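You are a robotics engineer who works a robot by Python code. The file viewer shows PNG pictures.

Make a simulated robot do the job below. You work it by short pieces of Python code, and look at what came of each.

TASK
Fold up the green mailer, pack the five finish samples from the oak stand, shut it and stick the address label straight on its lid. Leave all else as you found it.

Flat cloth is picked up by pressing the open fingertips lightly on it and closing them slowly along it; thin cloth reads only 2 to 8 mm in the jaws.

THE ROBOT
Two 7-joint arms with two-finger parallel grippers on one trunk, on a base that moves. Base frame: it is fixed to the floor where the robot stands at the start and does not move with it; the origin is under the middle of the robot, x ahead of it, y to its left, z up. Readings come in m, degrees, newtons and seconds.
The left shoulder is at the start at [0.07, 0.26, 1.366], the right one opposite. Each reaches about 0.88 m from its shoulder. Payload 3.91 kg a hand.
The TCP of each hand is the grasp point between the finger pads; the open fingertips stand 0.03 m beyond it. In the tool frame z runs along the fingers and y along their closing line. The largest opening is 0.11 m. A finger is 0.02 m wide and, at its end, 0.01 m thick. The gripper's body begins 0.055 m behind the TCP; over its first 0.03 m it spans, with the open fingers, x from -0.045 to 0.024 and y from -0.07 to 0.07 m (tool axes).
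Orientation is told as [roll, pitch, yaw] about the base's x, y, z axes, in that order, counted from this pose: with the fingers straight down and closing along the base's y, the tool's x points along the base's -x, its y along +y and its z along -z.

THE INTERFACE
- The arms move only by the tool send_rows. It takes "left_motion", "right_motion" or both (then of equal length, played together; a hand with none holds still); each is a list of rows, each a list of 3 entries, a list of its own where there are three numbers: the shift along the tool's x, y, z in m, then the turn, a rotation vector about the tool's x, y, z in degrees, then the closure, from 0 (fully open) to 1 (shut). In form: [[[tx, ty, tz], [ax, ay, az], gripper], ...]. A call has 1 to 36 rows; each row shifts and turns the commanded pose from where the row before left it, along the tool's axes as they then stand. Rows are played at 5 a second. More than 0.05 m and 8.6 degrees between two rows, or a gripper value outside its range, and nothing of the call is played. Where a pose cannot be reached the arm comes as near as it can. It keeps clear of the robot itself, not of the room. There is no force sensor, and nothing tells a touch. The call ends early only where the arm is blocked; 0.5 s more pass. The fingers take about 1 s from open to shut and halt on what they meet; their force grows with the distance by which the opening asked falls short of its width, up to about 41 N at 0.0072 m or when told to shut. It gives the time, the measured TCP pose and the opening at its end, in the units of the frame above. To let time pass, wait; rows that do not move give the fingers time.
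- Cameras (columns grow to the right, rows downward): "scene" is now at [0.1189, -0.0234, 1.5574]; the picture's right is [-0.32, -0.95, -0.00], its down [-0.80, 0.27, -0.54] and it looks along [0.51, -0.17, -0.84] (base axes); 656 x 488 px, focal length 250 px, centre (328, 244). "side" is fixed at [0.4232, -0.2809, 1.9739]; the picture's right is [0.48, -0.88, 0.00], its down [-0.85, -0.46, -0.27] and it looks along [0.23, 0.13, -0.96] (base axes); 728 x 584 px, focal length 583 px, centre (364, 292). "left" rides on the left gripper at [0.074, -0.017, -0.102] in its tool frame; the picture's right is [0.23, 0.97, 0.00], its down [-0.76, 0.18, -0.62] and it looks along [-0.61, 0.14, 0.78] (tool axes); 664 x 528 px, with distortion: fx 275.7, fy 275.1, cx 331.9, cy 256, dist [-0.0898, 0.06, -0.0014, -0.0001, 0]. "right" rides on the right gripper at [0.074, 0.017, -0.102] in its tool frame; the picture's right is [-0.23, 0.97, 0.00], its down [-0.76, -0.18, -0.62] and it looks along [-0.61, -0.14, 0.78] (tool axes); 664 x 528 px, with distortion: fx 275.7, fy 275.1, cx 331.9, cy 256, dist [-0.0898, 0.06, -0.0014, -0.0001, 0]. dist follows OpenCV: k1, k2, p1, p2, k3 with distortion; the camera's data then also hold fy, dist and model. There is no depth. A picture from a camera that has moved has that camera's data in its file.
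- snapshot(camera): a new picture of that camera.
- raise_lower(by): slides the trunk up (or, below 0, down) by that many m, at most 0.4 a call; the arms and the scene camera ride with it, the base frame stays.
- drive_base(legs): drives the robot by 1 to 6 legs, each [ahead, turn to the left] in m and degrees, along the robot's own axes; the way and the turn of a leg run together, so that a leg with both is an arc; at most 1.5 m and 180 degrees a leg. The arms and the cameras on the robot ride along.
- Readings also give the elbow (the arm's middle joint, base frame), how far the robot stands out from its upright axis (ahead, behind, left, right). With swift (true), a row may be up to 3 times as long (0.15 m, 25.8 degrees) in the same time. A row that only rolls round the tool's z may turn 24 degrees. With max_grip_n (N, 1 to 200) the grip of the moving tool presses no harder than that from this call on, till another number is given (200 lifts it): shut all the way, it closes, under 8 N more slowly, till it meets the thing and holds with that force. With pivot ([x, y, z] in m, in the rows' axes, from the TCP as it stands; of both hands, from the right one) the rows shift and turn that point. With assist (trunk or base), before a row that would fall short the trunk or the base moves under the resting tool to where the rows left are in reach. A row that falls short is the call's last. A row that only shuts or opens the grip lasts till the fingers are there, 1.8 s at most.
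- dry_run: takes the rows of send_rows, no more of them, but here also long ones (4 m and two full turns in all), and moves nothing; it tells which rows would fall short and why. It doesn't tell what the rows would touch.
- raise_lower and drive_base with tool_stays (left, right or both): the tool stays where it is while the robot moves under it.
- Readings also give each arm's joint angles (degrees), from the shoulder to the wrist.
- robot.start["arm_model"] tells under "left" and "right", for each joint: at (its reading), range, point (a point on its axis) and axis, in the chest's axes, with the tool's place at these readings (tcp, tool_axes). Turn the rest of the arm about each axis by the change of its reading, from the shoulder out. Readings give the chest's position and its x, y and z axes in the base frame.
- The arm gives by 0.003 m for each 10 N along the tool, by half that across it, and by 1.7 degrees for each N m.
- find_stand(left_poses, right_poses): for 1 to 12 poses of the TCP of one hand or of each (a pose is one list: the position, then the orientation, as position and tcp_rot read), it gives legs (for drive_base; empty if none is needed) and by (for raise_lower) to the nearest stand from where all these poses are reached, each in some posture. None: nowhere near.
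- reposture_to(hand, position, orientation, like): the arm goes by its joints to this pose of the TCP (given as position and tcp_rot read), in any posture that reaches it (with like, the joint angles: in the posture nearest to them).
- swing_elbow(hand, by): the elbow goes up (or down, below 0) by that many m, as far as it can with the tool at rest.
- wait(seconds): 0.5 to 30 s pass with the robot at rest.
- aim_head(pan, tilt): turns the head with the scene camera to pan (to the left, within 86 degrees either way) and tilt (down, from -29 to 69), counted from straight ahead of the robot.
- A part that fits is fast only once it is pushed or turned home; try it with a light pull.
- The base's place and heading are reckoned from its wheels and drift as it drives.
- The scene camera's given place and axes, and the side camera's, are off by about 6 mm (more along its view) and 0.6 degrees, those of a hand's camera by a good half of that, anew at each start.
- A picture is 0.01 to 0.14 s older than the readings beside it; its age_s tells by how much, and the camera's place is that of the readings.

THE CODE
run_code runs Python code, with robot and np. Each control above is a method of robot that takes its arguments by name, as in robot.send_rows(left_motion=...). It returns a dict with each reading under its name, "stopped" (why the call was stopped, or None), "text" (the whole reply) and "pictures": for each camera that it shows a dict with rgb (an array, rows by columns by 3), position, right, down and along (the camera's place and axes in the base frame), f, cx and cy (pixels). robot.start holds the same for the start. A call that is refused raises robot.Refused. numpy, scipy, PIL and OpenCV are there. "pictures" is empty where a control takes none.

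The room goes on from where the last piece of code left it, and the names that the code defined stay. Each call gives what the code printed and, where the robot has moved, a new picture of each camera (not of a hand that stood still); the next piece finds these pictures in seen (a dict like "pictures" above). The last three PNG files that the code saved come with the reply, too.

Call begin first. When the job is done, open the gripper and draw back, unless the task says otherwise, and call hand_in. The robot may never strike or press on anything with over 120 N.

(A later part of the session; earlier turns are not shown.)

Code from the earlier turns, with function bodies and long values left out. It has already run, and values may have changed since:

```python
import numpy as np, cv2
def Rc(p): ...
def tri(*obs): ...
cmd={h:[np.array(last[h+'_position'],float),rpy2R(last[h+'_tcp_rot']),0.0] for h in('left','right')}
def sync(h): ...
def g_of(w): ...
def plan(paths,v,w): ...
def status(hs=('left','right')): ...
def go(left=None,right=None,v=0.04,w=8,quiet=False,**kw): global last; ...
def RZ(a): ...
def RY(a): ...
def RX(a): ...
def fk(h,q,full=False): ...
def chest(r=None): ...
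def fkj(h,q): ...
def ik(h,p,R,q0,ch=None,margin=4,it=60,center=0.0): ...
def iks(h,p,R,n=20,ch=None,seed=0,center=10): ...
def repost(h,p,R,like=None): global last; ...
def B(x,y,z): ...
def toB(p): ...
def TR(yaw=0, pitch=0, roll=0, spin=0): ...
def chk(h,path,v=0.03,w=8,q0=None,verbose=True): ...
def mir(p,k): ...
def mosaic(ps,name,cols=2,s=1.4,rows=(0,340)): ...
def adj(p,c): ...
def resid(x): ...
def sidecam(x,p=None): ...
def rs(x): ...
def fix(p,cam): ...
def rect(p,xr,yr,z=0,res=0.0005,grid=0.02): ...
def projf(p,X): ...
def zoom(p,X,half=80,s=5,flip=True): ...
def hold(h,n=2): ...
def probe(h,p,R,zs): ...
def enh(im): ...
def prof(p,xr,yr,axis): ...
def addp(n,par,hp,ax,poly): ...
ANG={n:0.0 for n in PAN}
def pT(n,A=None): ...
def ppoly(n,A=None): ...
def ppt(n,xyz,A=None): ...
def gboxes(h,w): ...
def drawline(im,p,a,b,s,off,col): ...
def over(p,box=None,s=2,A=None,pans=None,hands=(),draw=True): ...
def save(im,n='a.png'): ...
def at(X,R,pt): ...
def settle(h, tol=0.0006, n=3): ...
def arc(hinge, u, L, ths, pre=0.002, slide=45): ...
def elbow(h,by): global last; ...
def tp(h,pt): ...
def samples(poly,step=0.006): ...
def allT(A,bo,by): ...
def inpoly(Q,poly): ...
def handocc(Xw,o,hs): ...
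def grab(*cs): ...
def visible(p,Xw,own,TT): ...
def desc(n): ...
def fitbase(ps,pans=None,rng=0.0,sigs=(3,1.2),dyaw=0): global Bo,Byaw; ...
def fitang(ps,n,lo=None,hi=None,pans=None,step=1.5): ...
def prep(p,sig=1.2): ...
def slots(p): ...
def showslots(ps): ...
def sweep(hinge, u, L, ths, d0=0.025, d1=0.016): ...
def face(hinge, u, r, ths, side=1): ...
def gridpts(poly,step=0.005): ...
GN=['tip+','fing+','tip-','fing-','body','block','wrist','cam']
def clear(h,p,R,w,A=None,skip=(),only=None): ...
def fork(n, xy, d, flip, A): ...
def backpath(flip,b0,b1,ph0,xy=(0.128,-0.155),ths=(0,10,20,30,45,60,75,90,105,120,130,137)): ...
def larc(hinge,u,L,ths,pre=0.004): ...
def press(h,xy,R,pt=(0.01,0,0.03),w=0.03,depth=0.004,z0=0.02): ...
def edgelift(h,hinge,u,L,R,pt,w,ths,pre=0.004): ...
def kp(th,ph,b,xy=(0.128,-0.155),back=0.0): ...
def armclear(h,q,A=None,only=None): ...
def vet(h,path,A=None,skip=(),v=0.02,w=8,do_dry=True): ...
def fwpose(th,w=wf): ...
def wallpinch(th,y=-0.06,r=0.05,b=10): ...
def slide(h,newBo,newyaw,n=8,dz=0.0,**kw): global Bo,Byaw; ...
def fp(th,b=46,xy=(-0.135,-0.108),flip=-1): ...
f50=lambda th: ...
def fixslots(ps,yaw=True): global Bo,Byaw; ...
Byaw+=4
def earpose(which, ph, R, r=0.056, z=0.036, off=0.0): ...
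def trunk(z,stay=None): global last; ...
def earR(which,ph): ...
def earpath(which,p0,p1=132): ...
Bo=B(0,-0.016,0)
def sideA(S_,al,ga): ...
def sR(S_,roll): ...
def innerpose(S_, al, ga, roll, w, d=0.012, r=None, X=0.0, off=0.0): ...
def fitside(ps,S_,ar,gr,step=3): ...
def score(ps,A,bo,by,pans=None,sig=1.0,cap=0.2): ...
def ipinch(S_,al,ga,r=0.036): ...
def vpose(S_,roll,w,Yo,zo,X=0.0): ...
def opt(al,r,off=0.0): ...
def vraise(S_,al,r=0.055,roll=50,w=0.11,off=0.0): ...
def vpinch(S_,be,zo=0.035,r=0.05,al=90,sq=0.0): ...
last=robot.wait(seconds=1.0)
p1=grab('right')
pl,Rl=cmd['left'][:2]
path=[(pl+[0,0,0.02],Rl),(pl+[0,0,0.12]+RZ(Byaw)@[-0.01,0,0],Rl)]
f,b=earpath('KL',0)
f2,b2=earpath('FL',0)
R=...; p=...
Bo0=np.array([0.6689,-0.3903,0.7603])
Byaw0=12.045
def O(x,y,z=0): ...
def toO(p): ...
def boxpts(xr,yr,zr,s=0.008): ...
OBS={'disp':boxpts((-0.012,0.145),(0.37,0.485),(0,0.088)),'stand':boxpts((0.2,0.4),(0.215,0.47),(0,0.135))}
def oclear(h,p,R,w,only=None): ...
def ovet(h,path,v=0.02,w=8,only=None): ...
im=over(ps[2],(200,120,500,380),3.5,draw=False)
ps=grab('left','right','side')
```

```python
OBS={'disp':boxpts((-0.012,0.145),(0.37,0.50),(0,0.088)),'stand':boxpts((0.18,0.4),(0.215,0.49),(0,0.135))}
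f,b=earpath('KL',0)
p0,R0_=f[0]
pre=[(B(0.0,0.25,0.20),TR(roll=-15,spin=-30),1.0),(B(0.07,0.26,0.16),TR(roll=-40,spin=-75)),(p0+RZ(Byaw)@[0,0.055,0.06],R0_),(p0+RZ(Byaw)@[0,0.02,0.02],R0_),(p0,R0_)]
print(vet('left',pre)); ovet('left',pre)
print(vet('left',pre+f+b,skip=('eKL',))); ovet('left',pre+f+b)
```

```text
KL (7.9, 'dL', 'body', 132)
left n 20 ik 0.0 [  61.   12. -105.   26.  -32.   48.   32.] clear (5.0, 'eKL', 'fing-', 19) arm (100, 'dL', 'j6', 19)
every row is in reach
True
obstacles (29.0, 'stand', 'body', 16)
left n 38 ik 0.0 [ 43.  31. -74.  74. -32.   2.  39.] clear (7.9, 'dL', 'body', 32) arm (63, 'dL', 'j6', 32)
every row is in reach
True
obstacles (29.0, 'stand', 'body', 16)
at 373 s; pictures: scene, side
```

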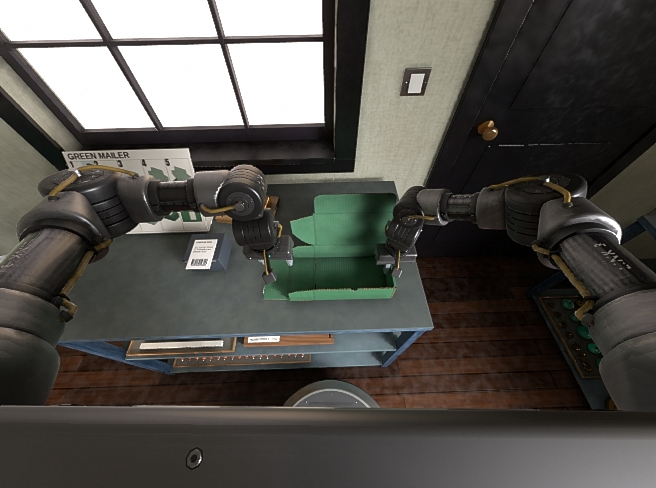

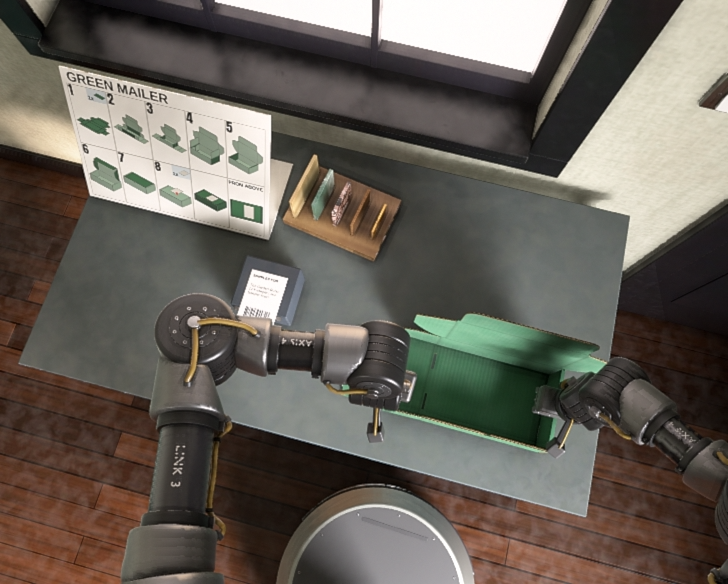

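```python
sync('right'); go(right=[(cmd['right'][0]-[0,0,0.002],None,1.0)],v=0.002)
go(left=pre[:-1],v=0.03,quiet=True); go(left=pre[-1:],v=0.01)
p1=grab('left')
go(left=f,v=0.015,quiet=True); status(); go(left=b,v=0.02)
ANG['eKL']=87
ps=grab('left','right','side')
save(over(ps[2],(290,280,728,520),2.4),'b.png')
save(np.hstack([over(p1,(100,0,600,400),1.4,A={**ANG,'eKL':0}),over(ps[0],(100,0,600,400),1.4)]),'c.png')
```

```text
right p [ 0.6926 -0.5709  0.8229] rpy [ 0.   0.  12.5] w 0.0085 err mm [ 0.1 -0.4  2. ] deg 0.1 q [73.6, 18.4, -113.1, 74.1, -58.8, -7.6, 145.0]
left p [ 0.7233 -0.2288  0.8142] rpy [  0.2 -48.5 -77.7] w 0.0001 err mm [ 0.8 -1.9  2.5] deg 0.5 q [61.5, 13.6, -109.4, 29.1, -24.4, 49.0, 39.1]
left p [ 0.6697 -0.3312  0.8144] rpy [ -0.  -48.7 -53.6] w 0.0001 err mm [2.9 2.4 2.7] deg 0.7 q [49.8, 25.4, -91.3, 75.6, -16.0, -5.0, 54.4]
right p [ 0.6926 -0.572   0.824 ] rpy [-0.  -0.4 12. ] w 0.0085 err mm [ 0.1 -1.5  3.1] deg 0.6 q [73.2, 18.4, -113.1, 74.0, -58.4, -8.1, 145.2]
left p [ 0.6514 -0.2741  0.8136] rpy [ -0.4 -48.6 -60.3] w 0.0001 err mm [1.2 1.2 1.9] deg 0.7 q [51.5, 31.3, -92.5, 74.5, -19.4, 6.5, 49.1]
at 384 s; pictures: scene, left, side, b.png, c.png
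```

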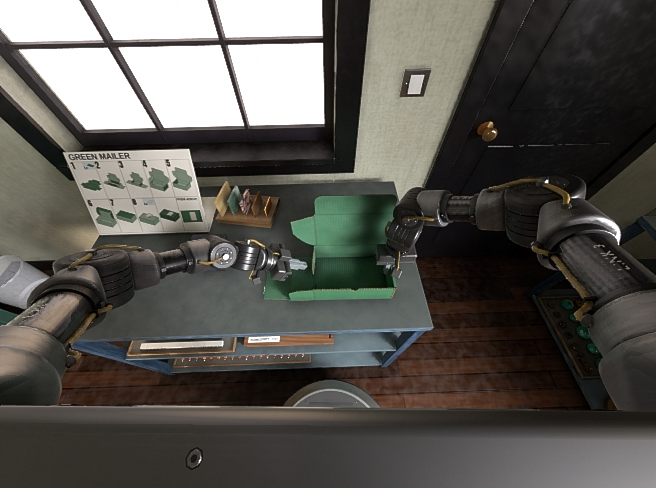

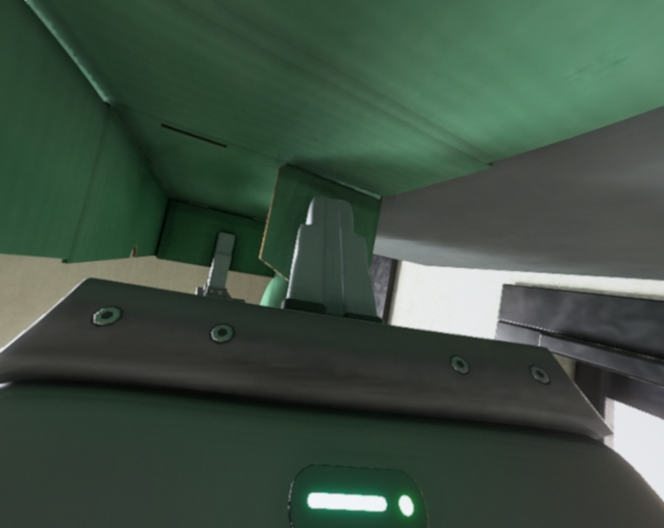

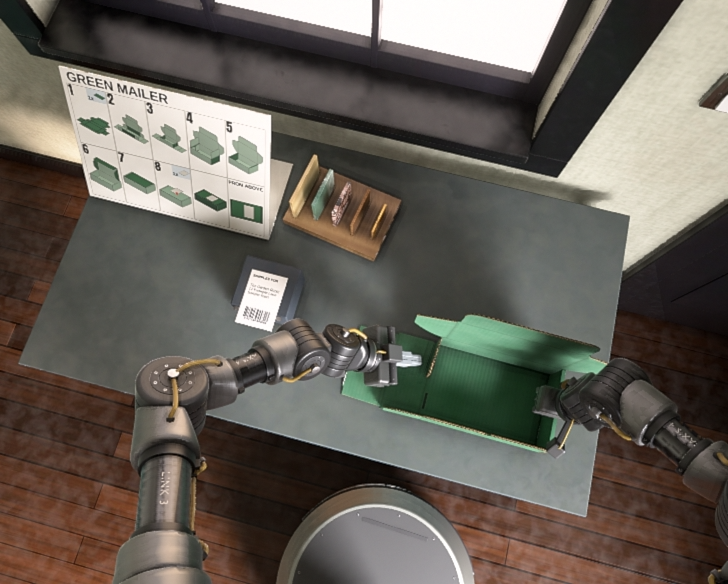

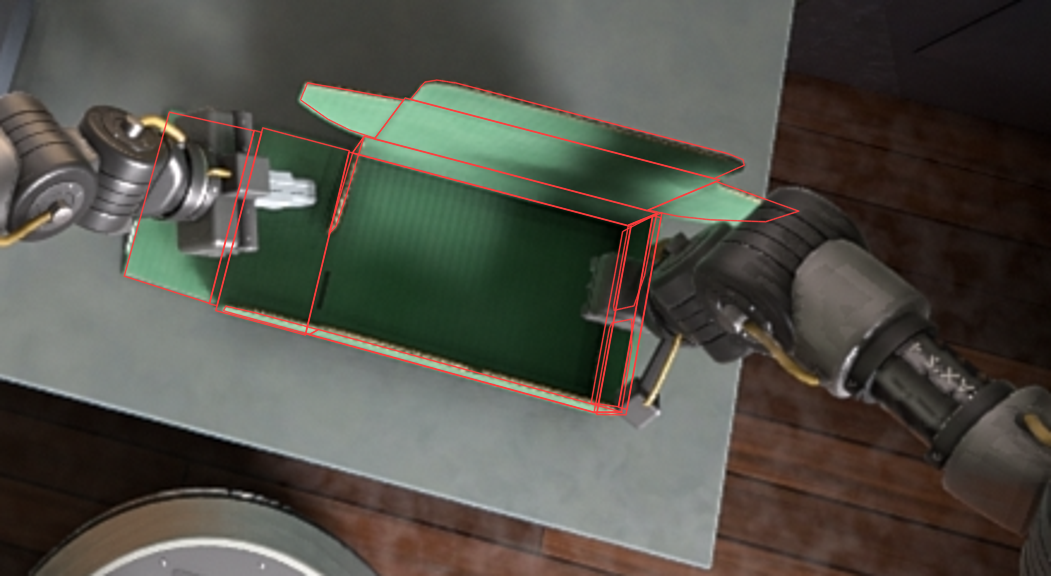

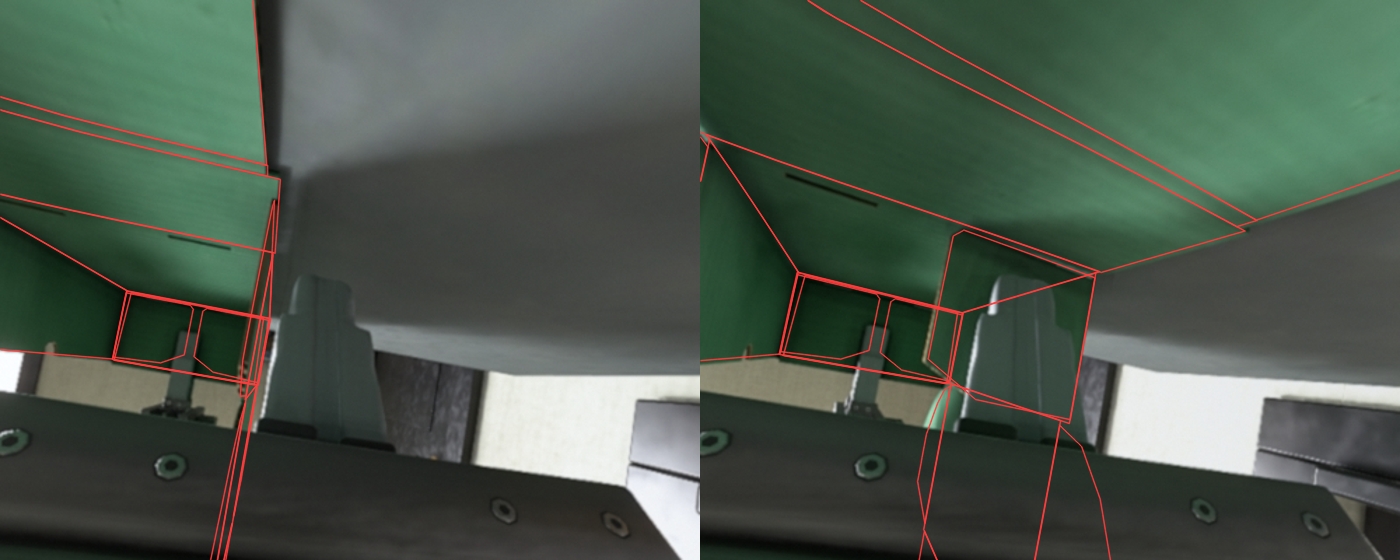

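```python
f,b=earpath('FL',0)
p0,R0_=f[0]; pc,Rc=cmd['left'][:2]; Rb=RZ(Byaw)
pre=[(pc+Rb@[-0.01,0.05,0.045],Rc),(p0+Rb@[0.03,0.06,0.075],R0_),(p0+Rb@[-0.005,0.055,0.06],R0_),(p0+Rb@[-0.003,0.02,0.02],R0_),(p0,R0_)]
ok=vet('left',pre); ovet('left',pre)
ok2=vet('left',pre+f+b,skip=('eFL',)); ovet('left',pre+f+b)
print(ok,ok2)
```

```text
FL (19.5, 'eKL', 'fing+', np.int64(108))
left n 16 ik 0.0 [ 42.  41. -84.  91. -31.   5.  32.] clear (5.0, 'eFL', 'fing+', 15) arm (108, 'dL', 'j6', 0)
every row is in reach
obstacles (71.4, 'disp', 'cam', 3)
left n 33 ik 0.0 [ 40.  33. -74.  82. -34.   1.  35.] clear (-3.5, 'eFL', 'body', 28) arm (68, 'eFL', 'j6', 28)
every row is in reach
obstacles (71.4, 'disp', 'cam', 3)
True True
at 384 s; pictures: scene, side
```

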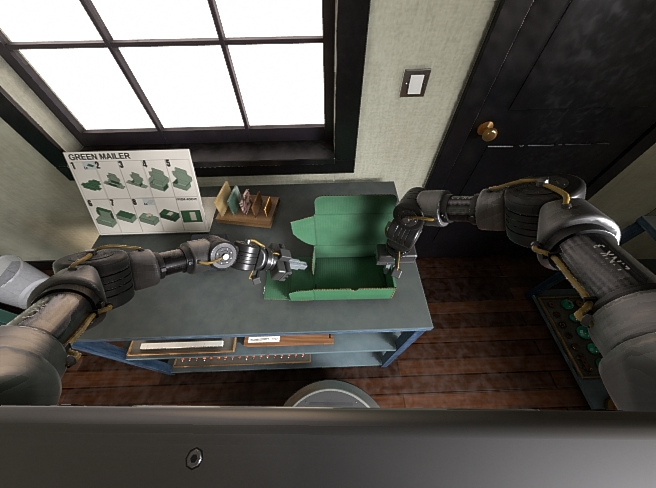

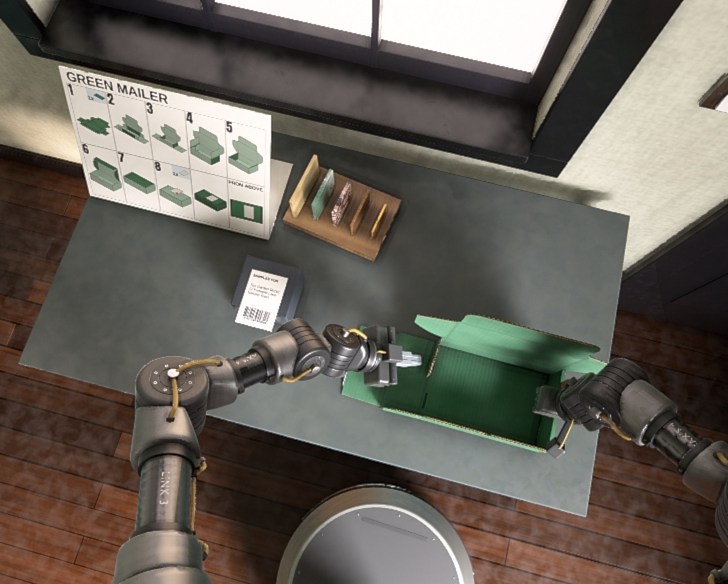

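```python
go(left=pre[:-1],v=0.03,quiet=True); go(left=pre[-1:],v=0.01)
go(left=f,v=0.015,quiet=True); status(); go(left=b,v=0.02)
ANG['eFL']=87
pc,Rc=cmd['left'][:2]
out=[(pc+Rb@[0,0.04,0.05],Rc),(B(-0.02,0.27,0.15),TR(roll=-40,spin=-45)),(B(0,0.30,0.12),TR(roll=-35),g_of(0.06))]
print(vet('left',out)); ovet('left',out)
go(left=out,v=0.03)
ps=grab('left','right','side')
showslots(ps); fitbase(ps,['F','K','lid','tuck','dR','dL','oL','iL','oR','rR'])
save(over(ps[2],(290,280,728,520),2.4),'b.png')
save(over(ps[0],None,1.5),'c.png')
```

```text
left p [ 0.5231 -0.2696  0.8145] rpy [ -0.1 -48.3 -77.3] w 0.0001 err mm [0.8 1.7 2.8] deg 0.3 q [49.8, 41.6, -98.0, 91.8, -21.9, 7.7, 37.7]
left p [ 0.606  -0.3416  0.8132] rpy [  0.2 -48.4 -67.7] w 0.0001 err mm [2.6 1.5 1.5] deg 0.4 q [49.8, 29.0, -93.7, 82.8, -20.4, -0.3, 46.7]
right p [ 0.6941 -0.571   0.8252] rpy [ 0.  -0.4 11.9] w 0.0085 err mm [ 1.6 -0.5  4.3] deg 0.6 q [73.3, 18.5, -113.0, 74.0, -58.4, -8.1, 145.3]
left p [ 0.5999 -0.2892  0.8122] rpy [  0.1 -48.5 -67.7] w 0.0001 err mm [2.9 0.5 0.5] deg 0.5 q [49.6, 34.4, -93.1, 82.7, -20.9, 4.8, 44.3]
left n 15 ik 0.0 [ 55.  43. -76.  82. -56.   7. 122.] clear (25.8, 'eFL', 'tip-', 0) arm (126, 'table', 'j6', 0)
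every row is in reach
True
obstacles (59.4, 'disp', 'body', 14)
left p [ 0.6032 -0.1575  0.8804] rpy [-35.5   0.1  12.5] w 0.0594 err mm [0.9 0.7 0.1] deg 0.5 q [58.6, 43.8, -82.2, 82.7, -52.1, 9.4, 124.1]
Traceback (most recent call last):
  File "code95", line 8, in <module>
    ps=grab('left','right','side')
  File "code29", line 38, in grab
    p=fix(snap(c),c); p['hs']={h:(*meas(h),last[h+'_gripper_width']) for h in('left','right')}; out.append(p)
  File "code17", line 15, in fix
    elif cam in CAL: q=adj(p,CAL[cam])
                       ~~~^^^^^^^^^^^^
  File "code15", line 19, in adj
    q=dict(p);R=Rc(p); q['position']=np.array(p['position'])+R@c[:3]; R2=R@Rot.from_rotvec(c[3:]).as_matrix()
                ~~^^^
TypeError: 'numpy.ndarray' object is not callable
at 395 s; pictures: scene, left, side
```

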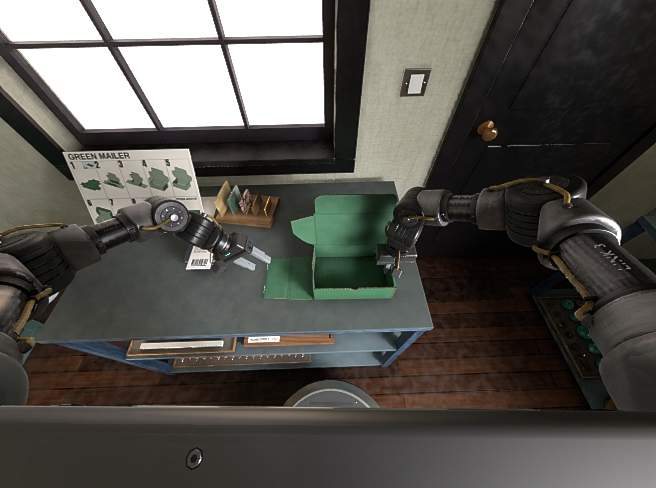

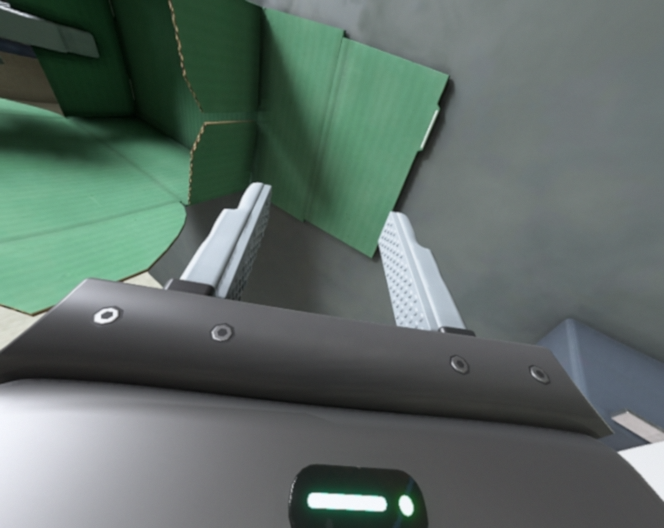

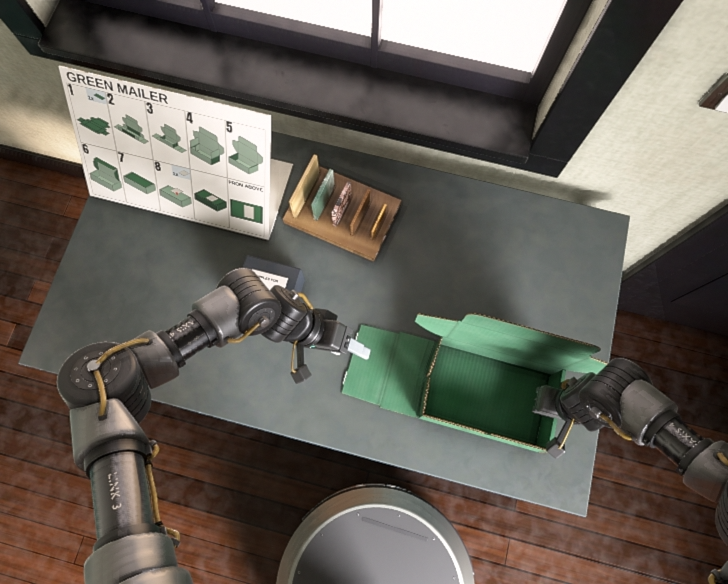

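```python
import linecache,re
defs={}
for k,v in list(linecache.cache.items()):
    if re.fullmatch(r'code\d+',k):
        src=''.join(v[2])
        for m in re.finditer(r'^def (\w+)\(.*(?:\n[ \t]+.*)*',src,re.M): defs.setdefault(m.group(1),[]).append((int(k[4:]),m.group(0)))
for n,l in defs.items():
    if not callable(globals().get(n)): print('CLOBBERED',n,max(l))
exec(max(defs['Rc'])[1])
print(sorted(defs))
ps=grab('left','right','side')
showslots(ps); fitbase(ps,['F','K','lid','tuck','dR','dL','oL','iL','oR','rR'])
save(over(ps[2],(290,280,728,520),2.4),'b.png')
save(over(ps[0],None,1.5),'c.png')
```

```text
CLOBBERED Rc (2, "def Rc(p):\n    M=np.array([p['right'],p['down'],p['along']],float).T\n    U,S,Vt=np.linalg.svd(M); return U@Vt")
CLOBBERED ro (73, 'def ro(al): return 30 if al<40 else 30-(al-40)*0.2')
['B', 'Kd', 'O', 'R2rpy', 'RX', 'RY', 'RZ', 'Rc', 'TR', 'addp', 'adj', 'allT', 'arc', 'armclear', 'at', 'b2s', 'backpath', 'boxpts', 'chest', 'chk', 'clear', 'crop', 'desc', 'drawline', 'dry', 'earR', 'earpath', 'earpose', 'edgelift', 'elbow', 'enh', 'face', 'fill', 'fitang', 'fitbase', 'fitside', 'fix', 'fixslots', 'fk', 'fkj', 'fork', 'fp', 'fwpose', 'g_of', 'gboxes', 'go', 'grab', 'gridpts', 'handocc', 'hold', 'ik', 'iks', 'innerpose', 'inpoly', 'interp', 'ipinch', 'kp', 'larc', 'meas', 'mir', 'mosaic', 'nsteps', 'oclear', 'onz', 'opt', 'over', 'ovet', 'pT', 'plan', 'ppoly', 'ppt', 'prep', 'press', 'probe', 'prof', 'proj', 'projf', 'ray', 'rect', 'repost', 'resid', 'ro', 'rpy2R', 'rs', 'sR', 'samples', 'save', 'score', 'settle', 'showslots', 'sideA', 'sidecam', 'slide', 'slots', 'snap', 'status', 'sweep', 'sync', 'toB', 'toO', 'torows', 'tp', 'tri', 'trunk', 'vet', 'visible', 'vpinch', 'vpose', 'vraise', 'wallpinch', 'zoom']
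left []
right []
side []
base moved mm [ 0.3 -1.6] deg -0.81 -> [ 0.6678 -0.4525  0.7603] 11.69
at 395 s; pictures: b.png, c.png
```

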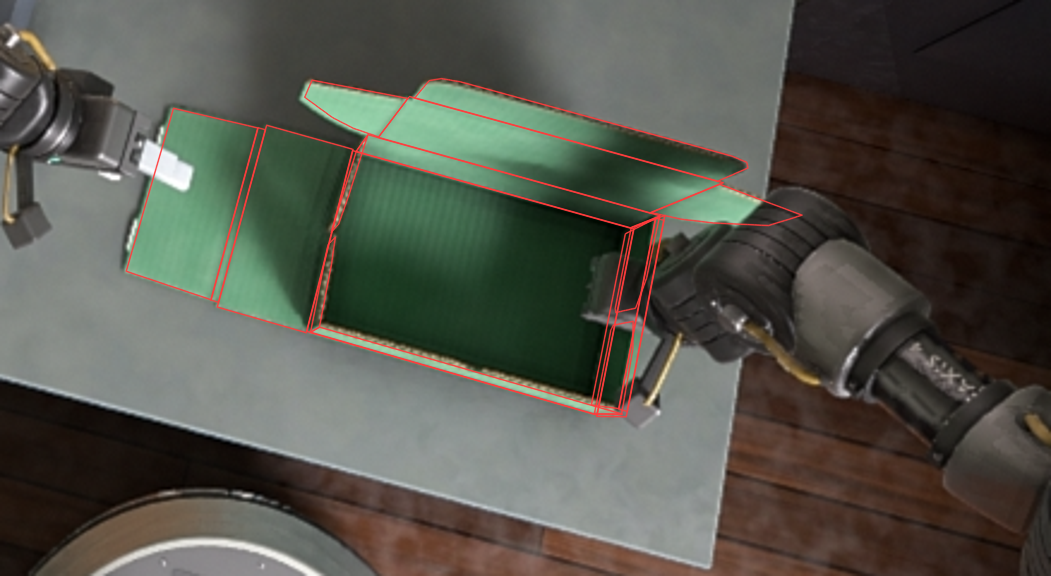

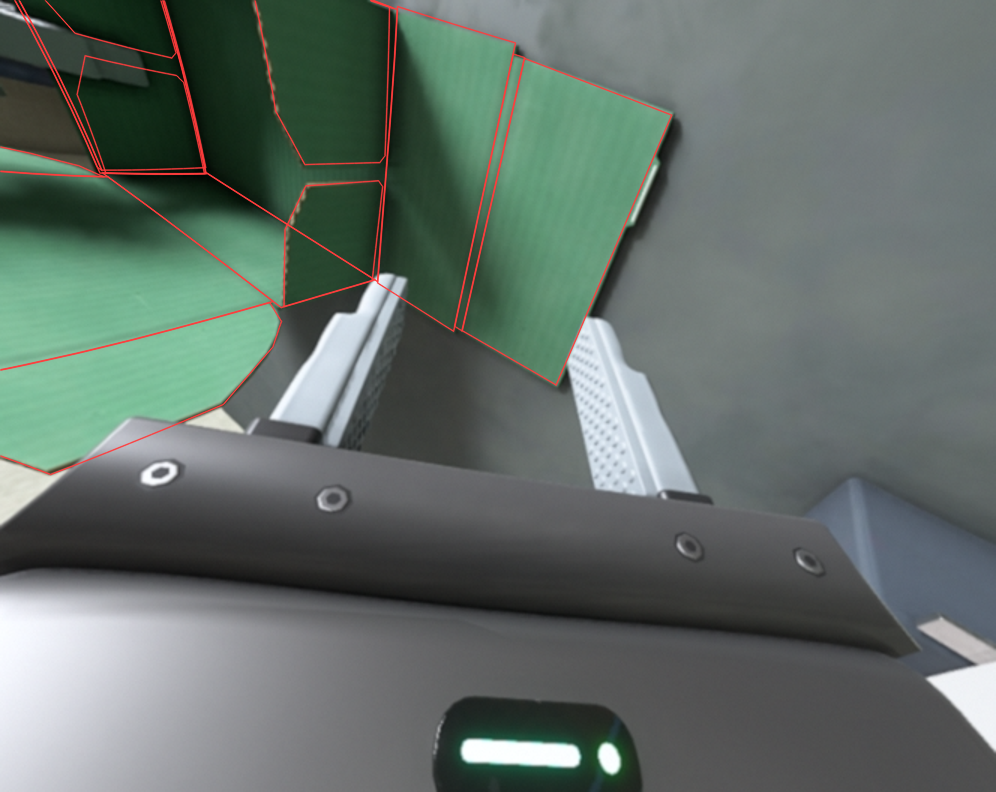

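```python
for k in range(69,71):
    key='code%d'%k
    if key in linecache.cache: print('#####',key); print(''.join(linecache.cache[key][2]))
DEFS0=set(defs)
def unclobber():
    for k,v in list(linecache.cache.items()):
        if re.fullmatch(r'code\d+',k):
            for m in re.finditer(r'^def (\w+)\(.*(?:\n[ \t]+.*)*',''.join(v[2]),re.M): defs.setdefault(m.group(1),[]).append((int(k[4:]),m.group(0)))
    for n,l in defs.items():
        if not callable(globals().get(n)) and n!='ro': print('restored',n); exec(max(l)[1],globals())
```

```text
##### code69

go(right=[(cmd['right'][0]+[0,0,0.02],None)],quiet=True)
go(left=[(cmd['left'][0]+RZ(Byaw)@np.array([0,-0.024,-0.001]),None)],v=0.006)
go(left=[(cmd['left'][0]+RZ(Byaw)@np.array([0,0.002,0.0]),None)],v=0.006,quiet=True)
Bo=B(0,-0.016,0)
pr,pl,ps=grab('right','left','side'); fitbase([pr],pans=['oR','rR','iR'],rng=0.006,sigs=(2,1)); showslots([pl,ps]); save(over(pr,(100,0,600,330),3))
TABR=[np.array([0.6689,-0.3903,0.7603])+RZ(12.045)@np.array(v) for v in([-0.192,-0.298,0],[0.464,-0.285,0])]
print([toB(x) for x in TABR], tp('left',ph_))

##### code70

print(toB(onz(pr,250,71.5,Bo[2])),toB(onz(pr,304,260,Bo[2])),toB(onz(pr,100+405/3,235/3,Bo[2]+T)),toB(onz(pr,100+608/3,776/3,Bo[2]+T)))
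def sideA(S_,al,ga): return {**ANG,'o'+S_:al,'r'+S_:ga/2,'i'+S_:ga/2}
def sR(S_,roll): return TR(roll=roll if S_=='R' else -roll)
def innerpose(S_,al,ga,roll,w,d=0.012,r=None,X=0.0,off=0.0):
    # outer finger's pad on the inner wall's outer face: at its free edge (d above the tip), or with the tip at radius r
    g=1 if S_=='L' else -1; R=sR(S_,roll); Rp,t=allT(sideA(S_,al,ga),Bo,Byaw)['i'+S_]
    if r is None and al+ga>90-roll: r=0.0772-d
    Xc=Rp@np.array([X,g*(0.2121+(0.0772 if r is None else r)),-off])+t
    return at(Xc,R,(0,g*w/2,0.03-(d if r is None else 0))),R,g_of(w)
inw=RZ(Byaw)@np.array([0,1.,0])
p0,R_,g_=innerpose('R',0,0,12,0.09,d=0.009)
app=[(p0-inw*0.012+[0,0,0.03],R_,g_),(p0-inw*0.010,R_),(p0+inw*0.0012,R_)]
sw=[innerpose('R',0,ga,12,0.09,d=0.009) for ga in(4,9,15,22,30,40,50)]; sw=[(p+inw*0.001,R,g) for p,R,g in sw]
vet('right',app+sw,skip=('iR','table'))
at 395 s; pictures: none, as the robot has not moved
```

```python
sync('right'); go(right=[(cmd['right'][0]-[0,0,0.001],None,1.0)],v=0.002)
hold0=[x.copy() if hasattr(x,'copy') else x for x in cmd['right']]
def tilted(th):
    Rt=RZ(Byaw)@RX(th)@RZ(Byaw).T; c=B(0,-0.1276,0); return c+Rt@(hold0[0]-c),Rt@hold0[1]
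pl0,Rl0,gl0=vpose('L',45,0.07,0.269,0.0095)
wait_=(pl0-Rl0[:,2]*0.065+Rb@[0,0.0,-0.015],Rl0,gl0)
print(vet('left',[wait_])); ovet('left',[wait_,(pl0,Rl0)])
go(left=[wait_],v=0.02)
go(right=[tilted(t) for t in (2,4,6.5)],v=0.005,w=1.2)
ps=grab('left','right','side')
_allT=allT
def overT(p,th,*a,**k):
    global allT
    Rt=RZ(Byaw)@RX(th)@RZ(Byaw).T; c=B(0,-0.1276,0)
    allT=lambda A,bo,by:{n:(Rt@R,c+Rt@(t-c)) for n,(R,t) in _allT(A,bo,by).items()}
    try: return over(p,*a,**k)
    finally: allT=_allT
save(overT(ps[0],6.5,None,1.5),'c.png'); save(overT(ps[2],6.5,(290,280,728,520),2.4),'b.png')
```

```text
right p [ 0.6936 -0.571   0.8252] rpy [ 0.  -0.3 11.9] w 0.0085 err mm [0. 0. 1.] deg 0.0 q [73.4, 18.5, -113.0, 74.1, -58.5, -8.1, 145.4]
left n 2 ik 0.0 [ 53.  42. -81.  70. -48.  22. 114.] clear (34.1, 'table', 'tip+', 1) arm (156, 'table', 'j6', 1)
every row is in reach
True
obstacles (18.2, 'disp', 'body', 1)
left p [ 0.606  -0.148   0.8474] rpy [-45.4  -0.4  11.7] w 0.0698 err mm [ 1.3 -0.4  0.7] deg 0.6 q [53.6, 42.1, -81.7, 70.5, -46.3, 23.1, 113.8]
right p [ 0.6945 -0.5792  0.8236] rpy [ 6.4 -0.2 11.9] w 0.0085 err mm [-0.6 -1.1 -0.9] deg 0.2 q [72.3, 23.2, -111.1, 75.7, -53.9, -5.3, 141.1]
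at 398 s; pictures: scene, right, left, side, c.png, b.png
```

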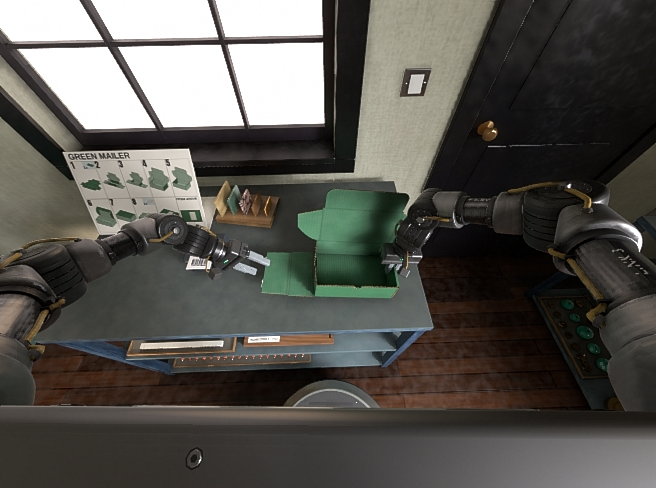

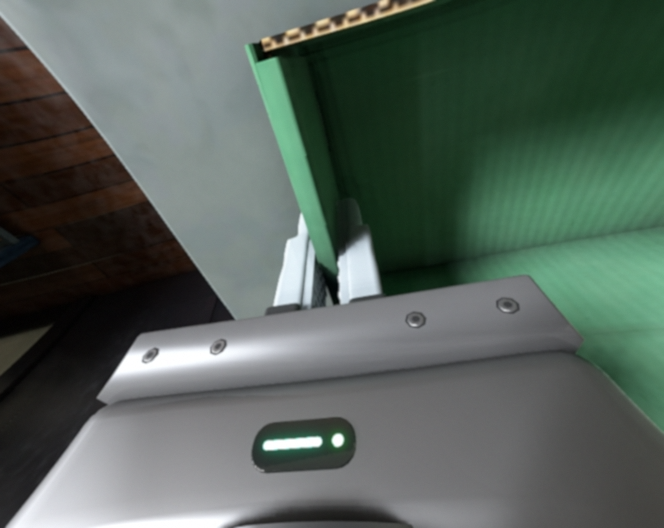

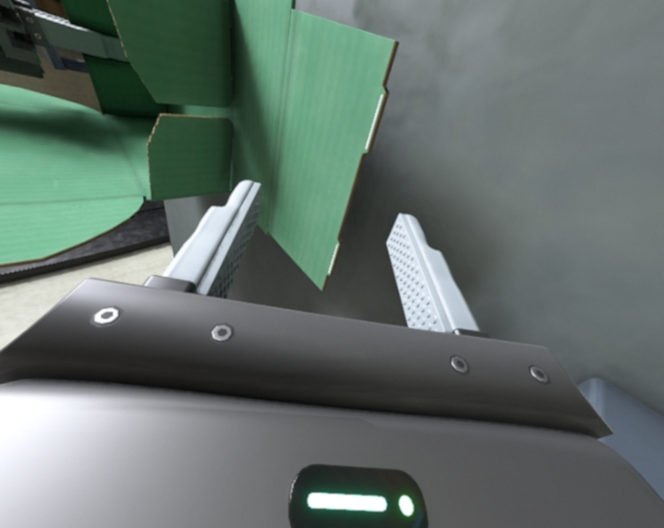

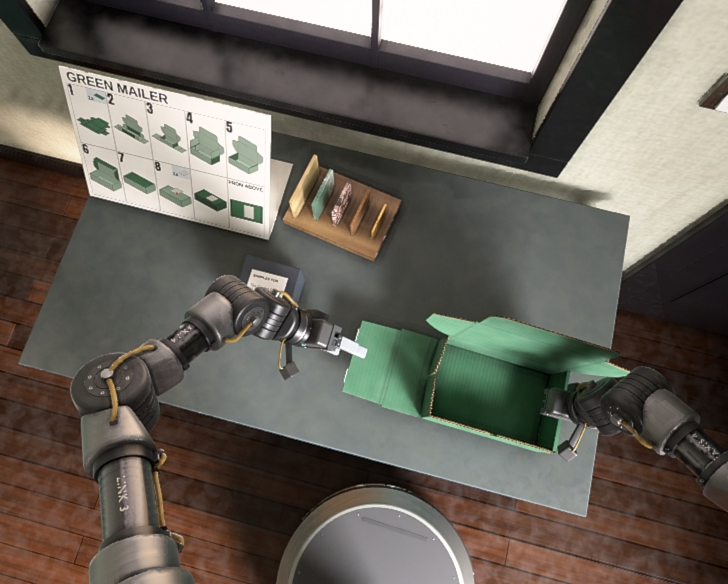

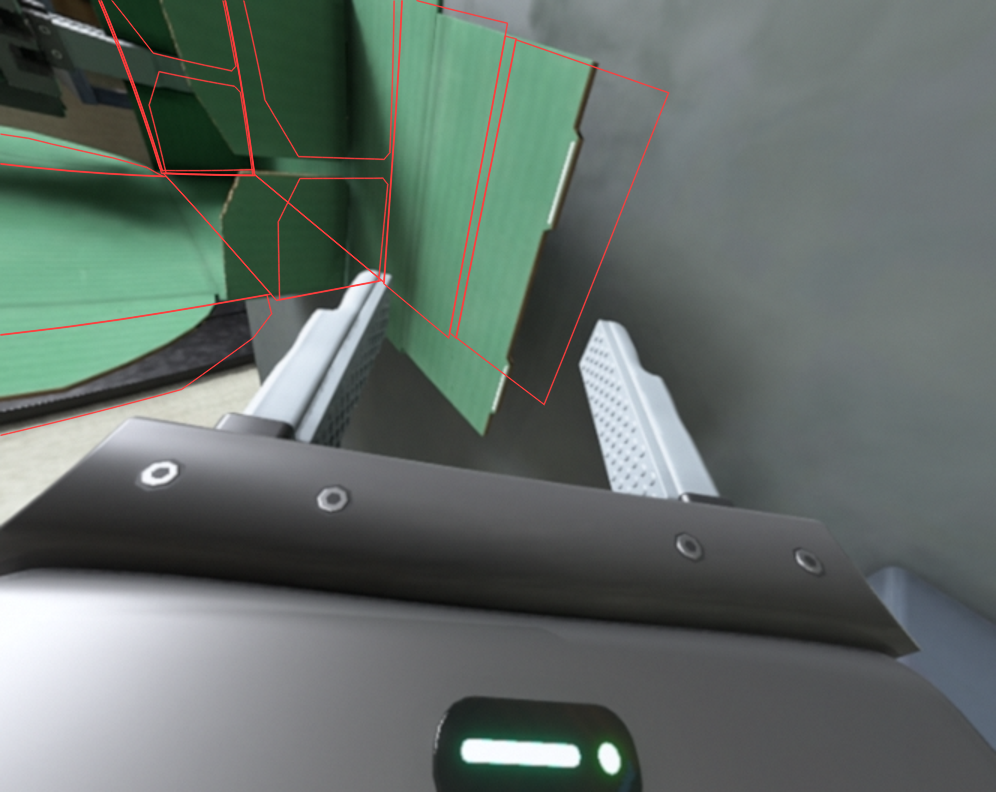

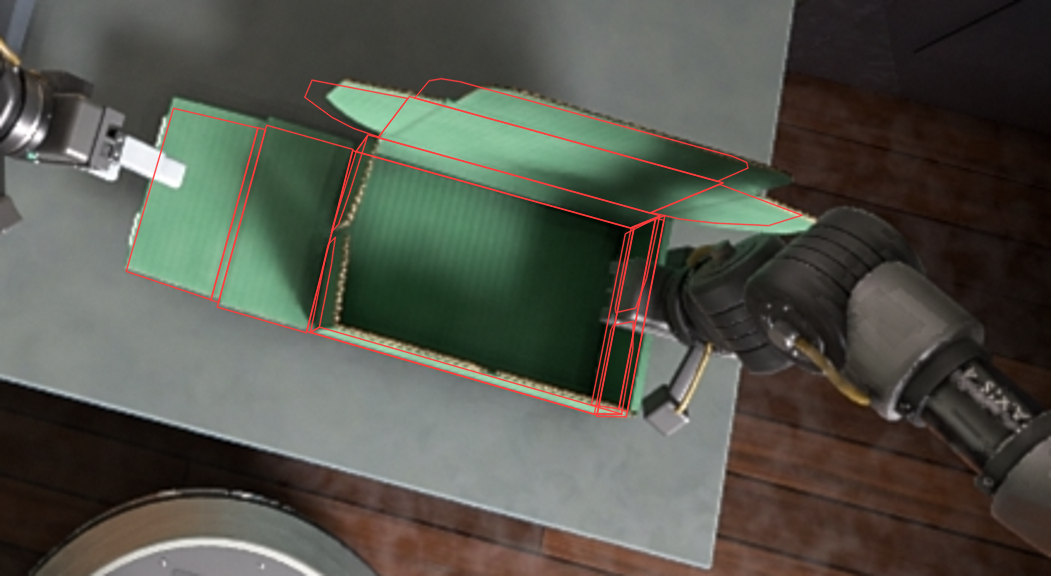

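```python
c1=tri((ps[0],597/1.5,62/1.5),(ps[2],290+128/2.4,280+268/2.4)); c2=tri((ps[0],484/1.5,436/1.5),(ps[2],290+174/2.4,280+97/2.4))
print(c1,c2)
g_=lambda c: toB(c[0] if isinstance(c,tuple) else c)
print(g_(c1),g_(c2))
```

```text
(array([ 0.5359, -0.189 ,  0.802 ]), [0.0001, 0.0001]) (array([ 0.6826, -0.1554,  0.8071]), [0.0006, 0.0006])
[-0.0758  0.2848  0.0417] [0.0746 0.288  0.0468]
at 398 s; pictures: none, as the robot has not moved
```

```python
pl0,Rl0,gl0=vpose('L',45,0.07,0.262,0.011)
go(left=[(pl0+Rb@[0,0.03,0.012],Rl0,gl0),(pl0,Rl0)],v=0.01)
go(right=[tilted(t) for t in (4,2,0)],v=0.005,w=1.2)
def ifork(S_,al,ga,w,r=0.05,off=0.0):
    g=1 if S_=='L' else -1; p,R=ipinch(S_,al,ga,r); return p-g*R[:,1]*(w/2-0.00125-off),R,g_of(w)
pf=ifork('L',20,25,0.04)
print(toB(pf[0]+pf[1]@[0,0.02,0.03]))
go(left=[pf],v=0.008)
ANG.update(sideA('L',20,25))
ps=grab('left','right','side')
fitbase(ps,['F','K','lid','tuck','dR','dL','oR','rR','eFL','eKL'])
al,ga=fitside(ps,'L',(8,32),(10,40),2)
save(over(ps[0],None,1.5),'c.png'); save(over(ps[2],(290,280,728,520),2.4),'b.png')
```

```text
left p [ 0.618  -0.1993  0.8189] rpy [-45.5   0.   11.8] w 0.0698 err mm [2.6 0.1 1.6] deg 0.5 q [52.0, 35.2, -83.4, 66.6, -42.9, 20.4, 115.4]
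right p [ 0.6916 -0.5714  0.8233] rpy [-0.1 -0.2 11.8] w 0.0085 err mm [-2.  -0.4 -0.9] deg 0.2 q [72.9, 18.4, -112.3, 73.5, -59.0, -8.3, 144.9]
[-0.      0.2425  0.0664]
left p [ 0.618  -0.2078  0.8635] rpy [-45.2  -0.2  11.6] w 0.0401 err mm [0.8 0.3 1.4] deg 0.3 q [53.9, 38.6, -80.3, 76.4, -45.9, 15.9, 120.3]
base moved mm [ 0.8 -0.3] deg 0.03 -> [ 0.6687 -0.4526  0.7603] 11.72
side L alpha,gamma [24.2 16.4] score 97.2
at 403 s; pictures: scene, right, left, side, c.png, b.png
```

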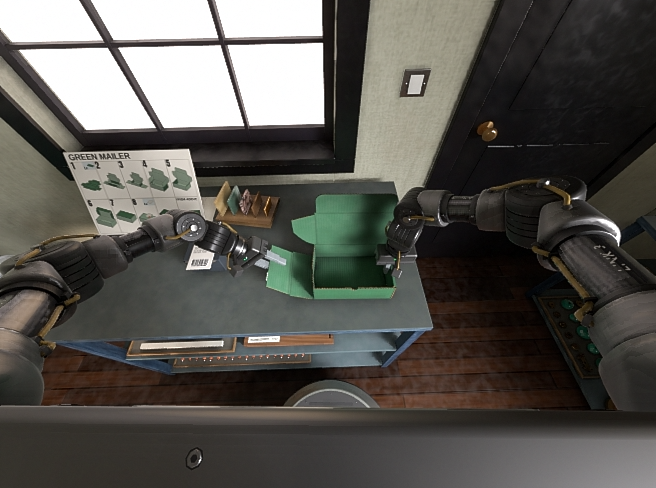

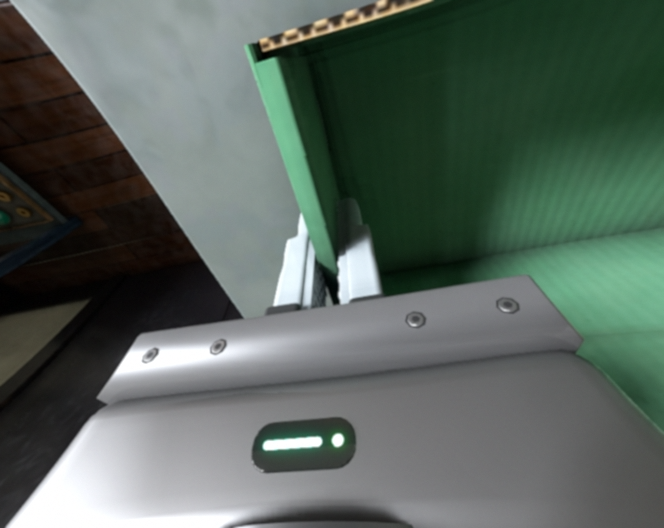

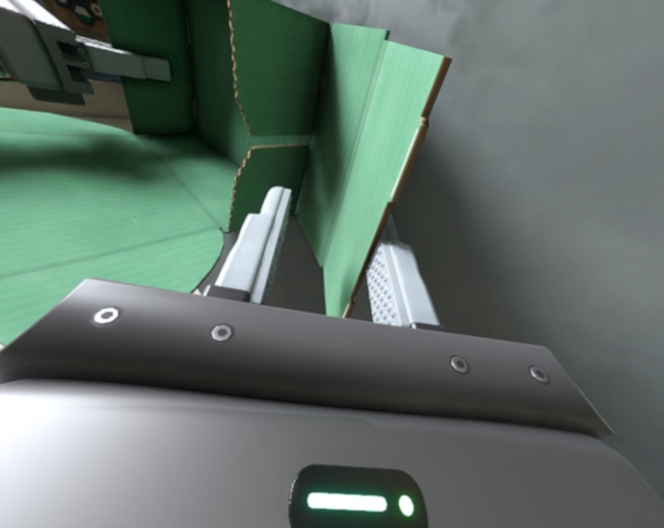

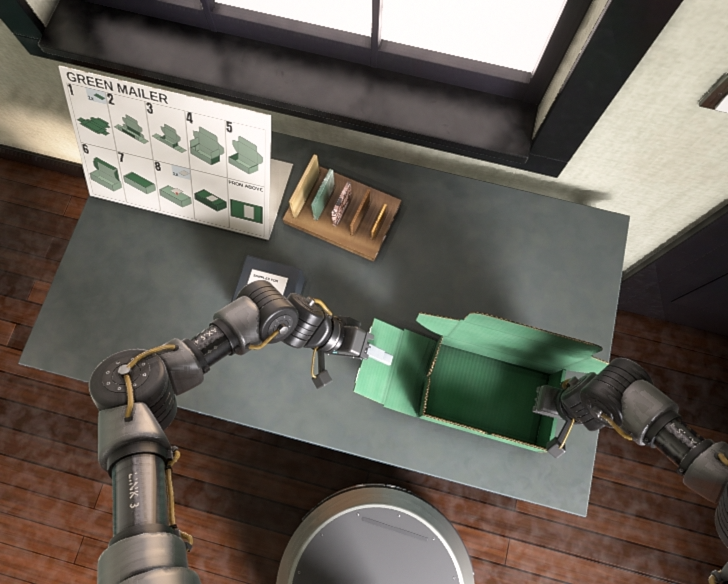

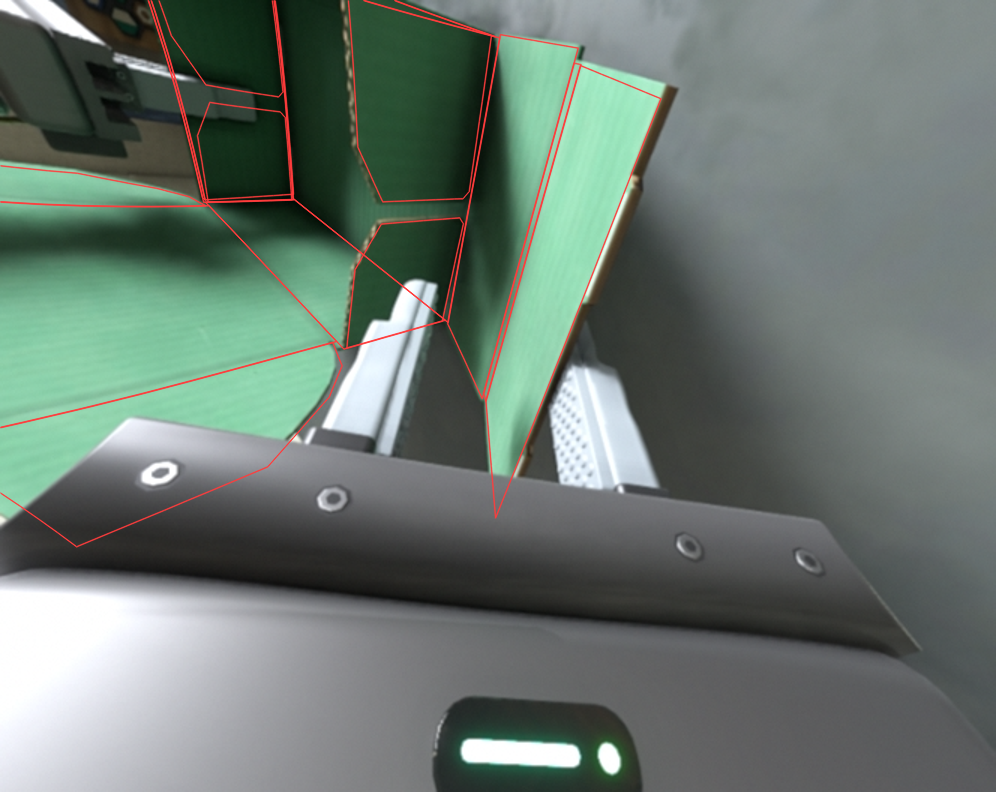

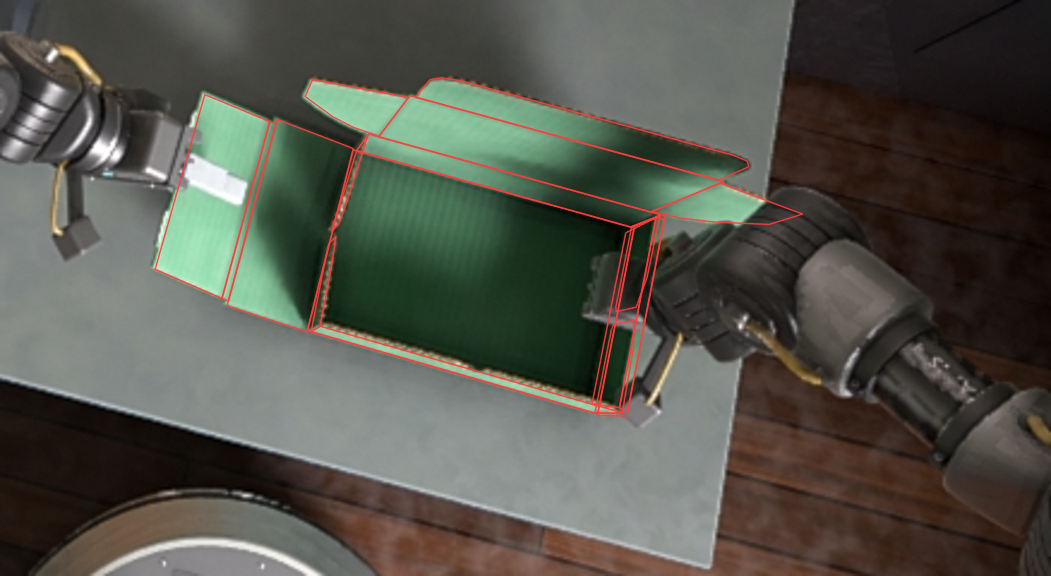

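```python
go(left=[ifork('L',20,25,w,r=0.045) for w in (0.03,0.02,0.01)]+[(*ipinch('L',20,25,0.045),1.0)],v=0.006,quiet=True)
go(left=[(None,None,1.0)])
seqL=[(17,35),(14,45),(11,55),(8,65),(6,75),(4,85),(3,95),(3,105),(3,115),(3,125)]
path=[ipinch('L',a,g,0.045) for a,g in seqL]
q=np.array(last['left_joint angles'])
for (a,g),(p,R) in zip(seqL,path):
    q,e=ik('left',p,R,q,center=2); print(a,g,np.round(q),round(e,4),clear('left',p,R,0.0025,sideA('L',a,g),skip=('iL',))[:2],armclear('left',q,sideA('L',a,g))[0])
print(vet('left',path,skip=('iL','rL','oL')))
```

```text
left p [ 0.6174 -0.2     0.8464] rpy [-45.5  -0.2  11.7] w 0.0018 err mm [ 1.4 -1.3  1.1] deg 0.5 q [52.8, 37.9, -80.8, 72.6, -45.1, 18.0, 117.7]
17 35 [ 54.  36. -78.  75. -51.   8. 120.] 0.0 [(43.8, 'rL', 'tip+'), (43.8, 'rL', 'tip-')] (123, 'iL', 'j6')
14 45 [ 55.  34. -78.  77. -56.  -0. 123.] 0.0 [(43.8, 'rL', 'tip+'), (43.8, 'rL', 'tip-')] (121, 'dL', 'j6')
11 55 [ 57.  32. -79.  78. -60.  -7. 128.] 0.0 [(43.8, 'rL', 'tip+'), (43.8, 'rL', 'tip-')] (101, 'dL', 'j6')
8 65 [ 60.  28. -82.  78. -64. -12. 133.] 0.0 [(43.8, 'rL', 'tip+'), (43.8, 'rL', 'tip-')] (81, 'dL', 'j6')
6 75 [ 63.  23. -87.  77. -69. -16. 139.] 0.0 [(40.5, 'dL', 'wrist'), (42.5, 'dL', 'block')] (61, 'dL', 'j6')
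4 85 [ 66.  16. -93.  73. -73. -18. 145.] 0.0 [(35.6, 'dL', 'block'), (40.0, 'dL', 'wrist')] (46, 'dL', 'j6')
3 95 [  69.    8. -100.   66.  -77.  -18.  151.] 0.0 [(35.0, 'dL', 'block'), (40.0, 'dL', 'wrist')] (36, 'dL', 'j6')
3 105 [  71.   -3. -110.   56.  -80.  -13.  154.] 0.0 [(35.0, 'dL', 'block'), (38.7, 'lid', 'block')] (11, 'tuck', 'j5')
3 115 [  71.  -17. -129.   39.  -80.    0.  155.] 0.0 [(29.2, 'eFL', 'fing-'), (29.2, 'eKL', 'fing-')] (16, 'tuck', 'j6')
3 125 [  75.  -19. -143.   49.  -73.    9.  166.] 0.0336 [(13.5, 'eFL', 'fing-'), (13.5, 'eKL', 'fing-')] (31, 'lid', 'j6')
left n 14 ik 0.0278 [  71.  -19. -134.   41.  -80.    0.  159.] clear (14.7, 'eFL', 'fing-', 13) arm (11, 'tuck', 'j5', 9)
left hand would fall short: row 14 (row 14: joint 2, 5 at its end (1 is at the shoulder); short by 0.006 m and 5.0 degrees; another posture of the arm reaches the last pose; with assist the robot looks for a place from which the rows are in reach)
False
at 405 s; pictures: scene, left, side
```

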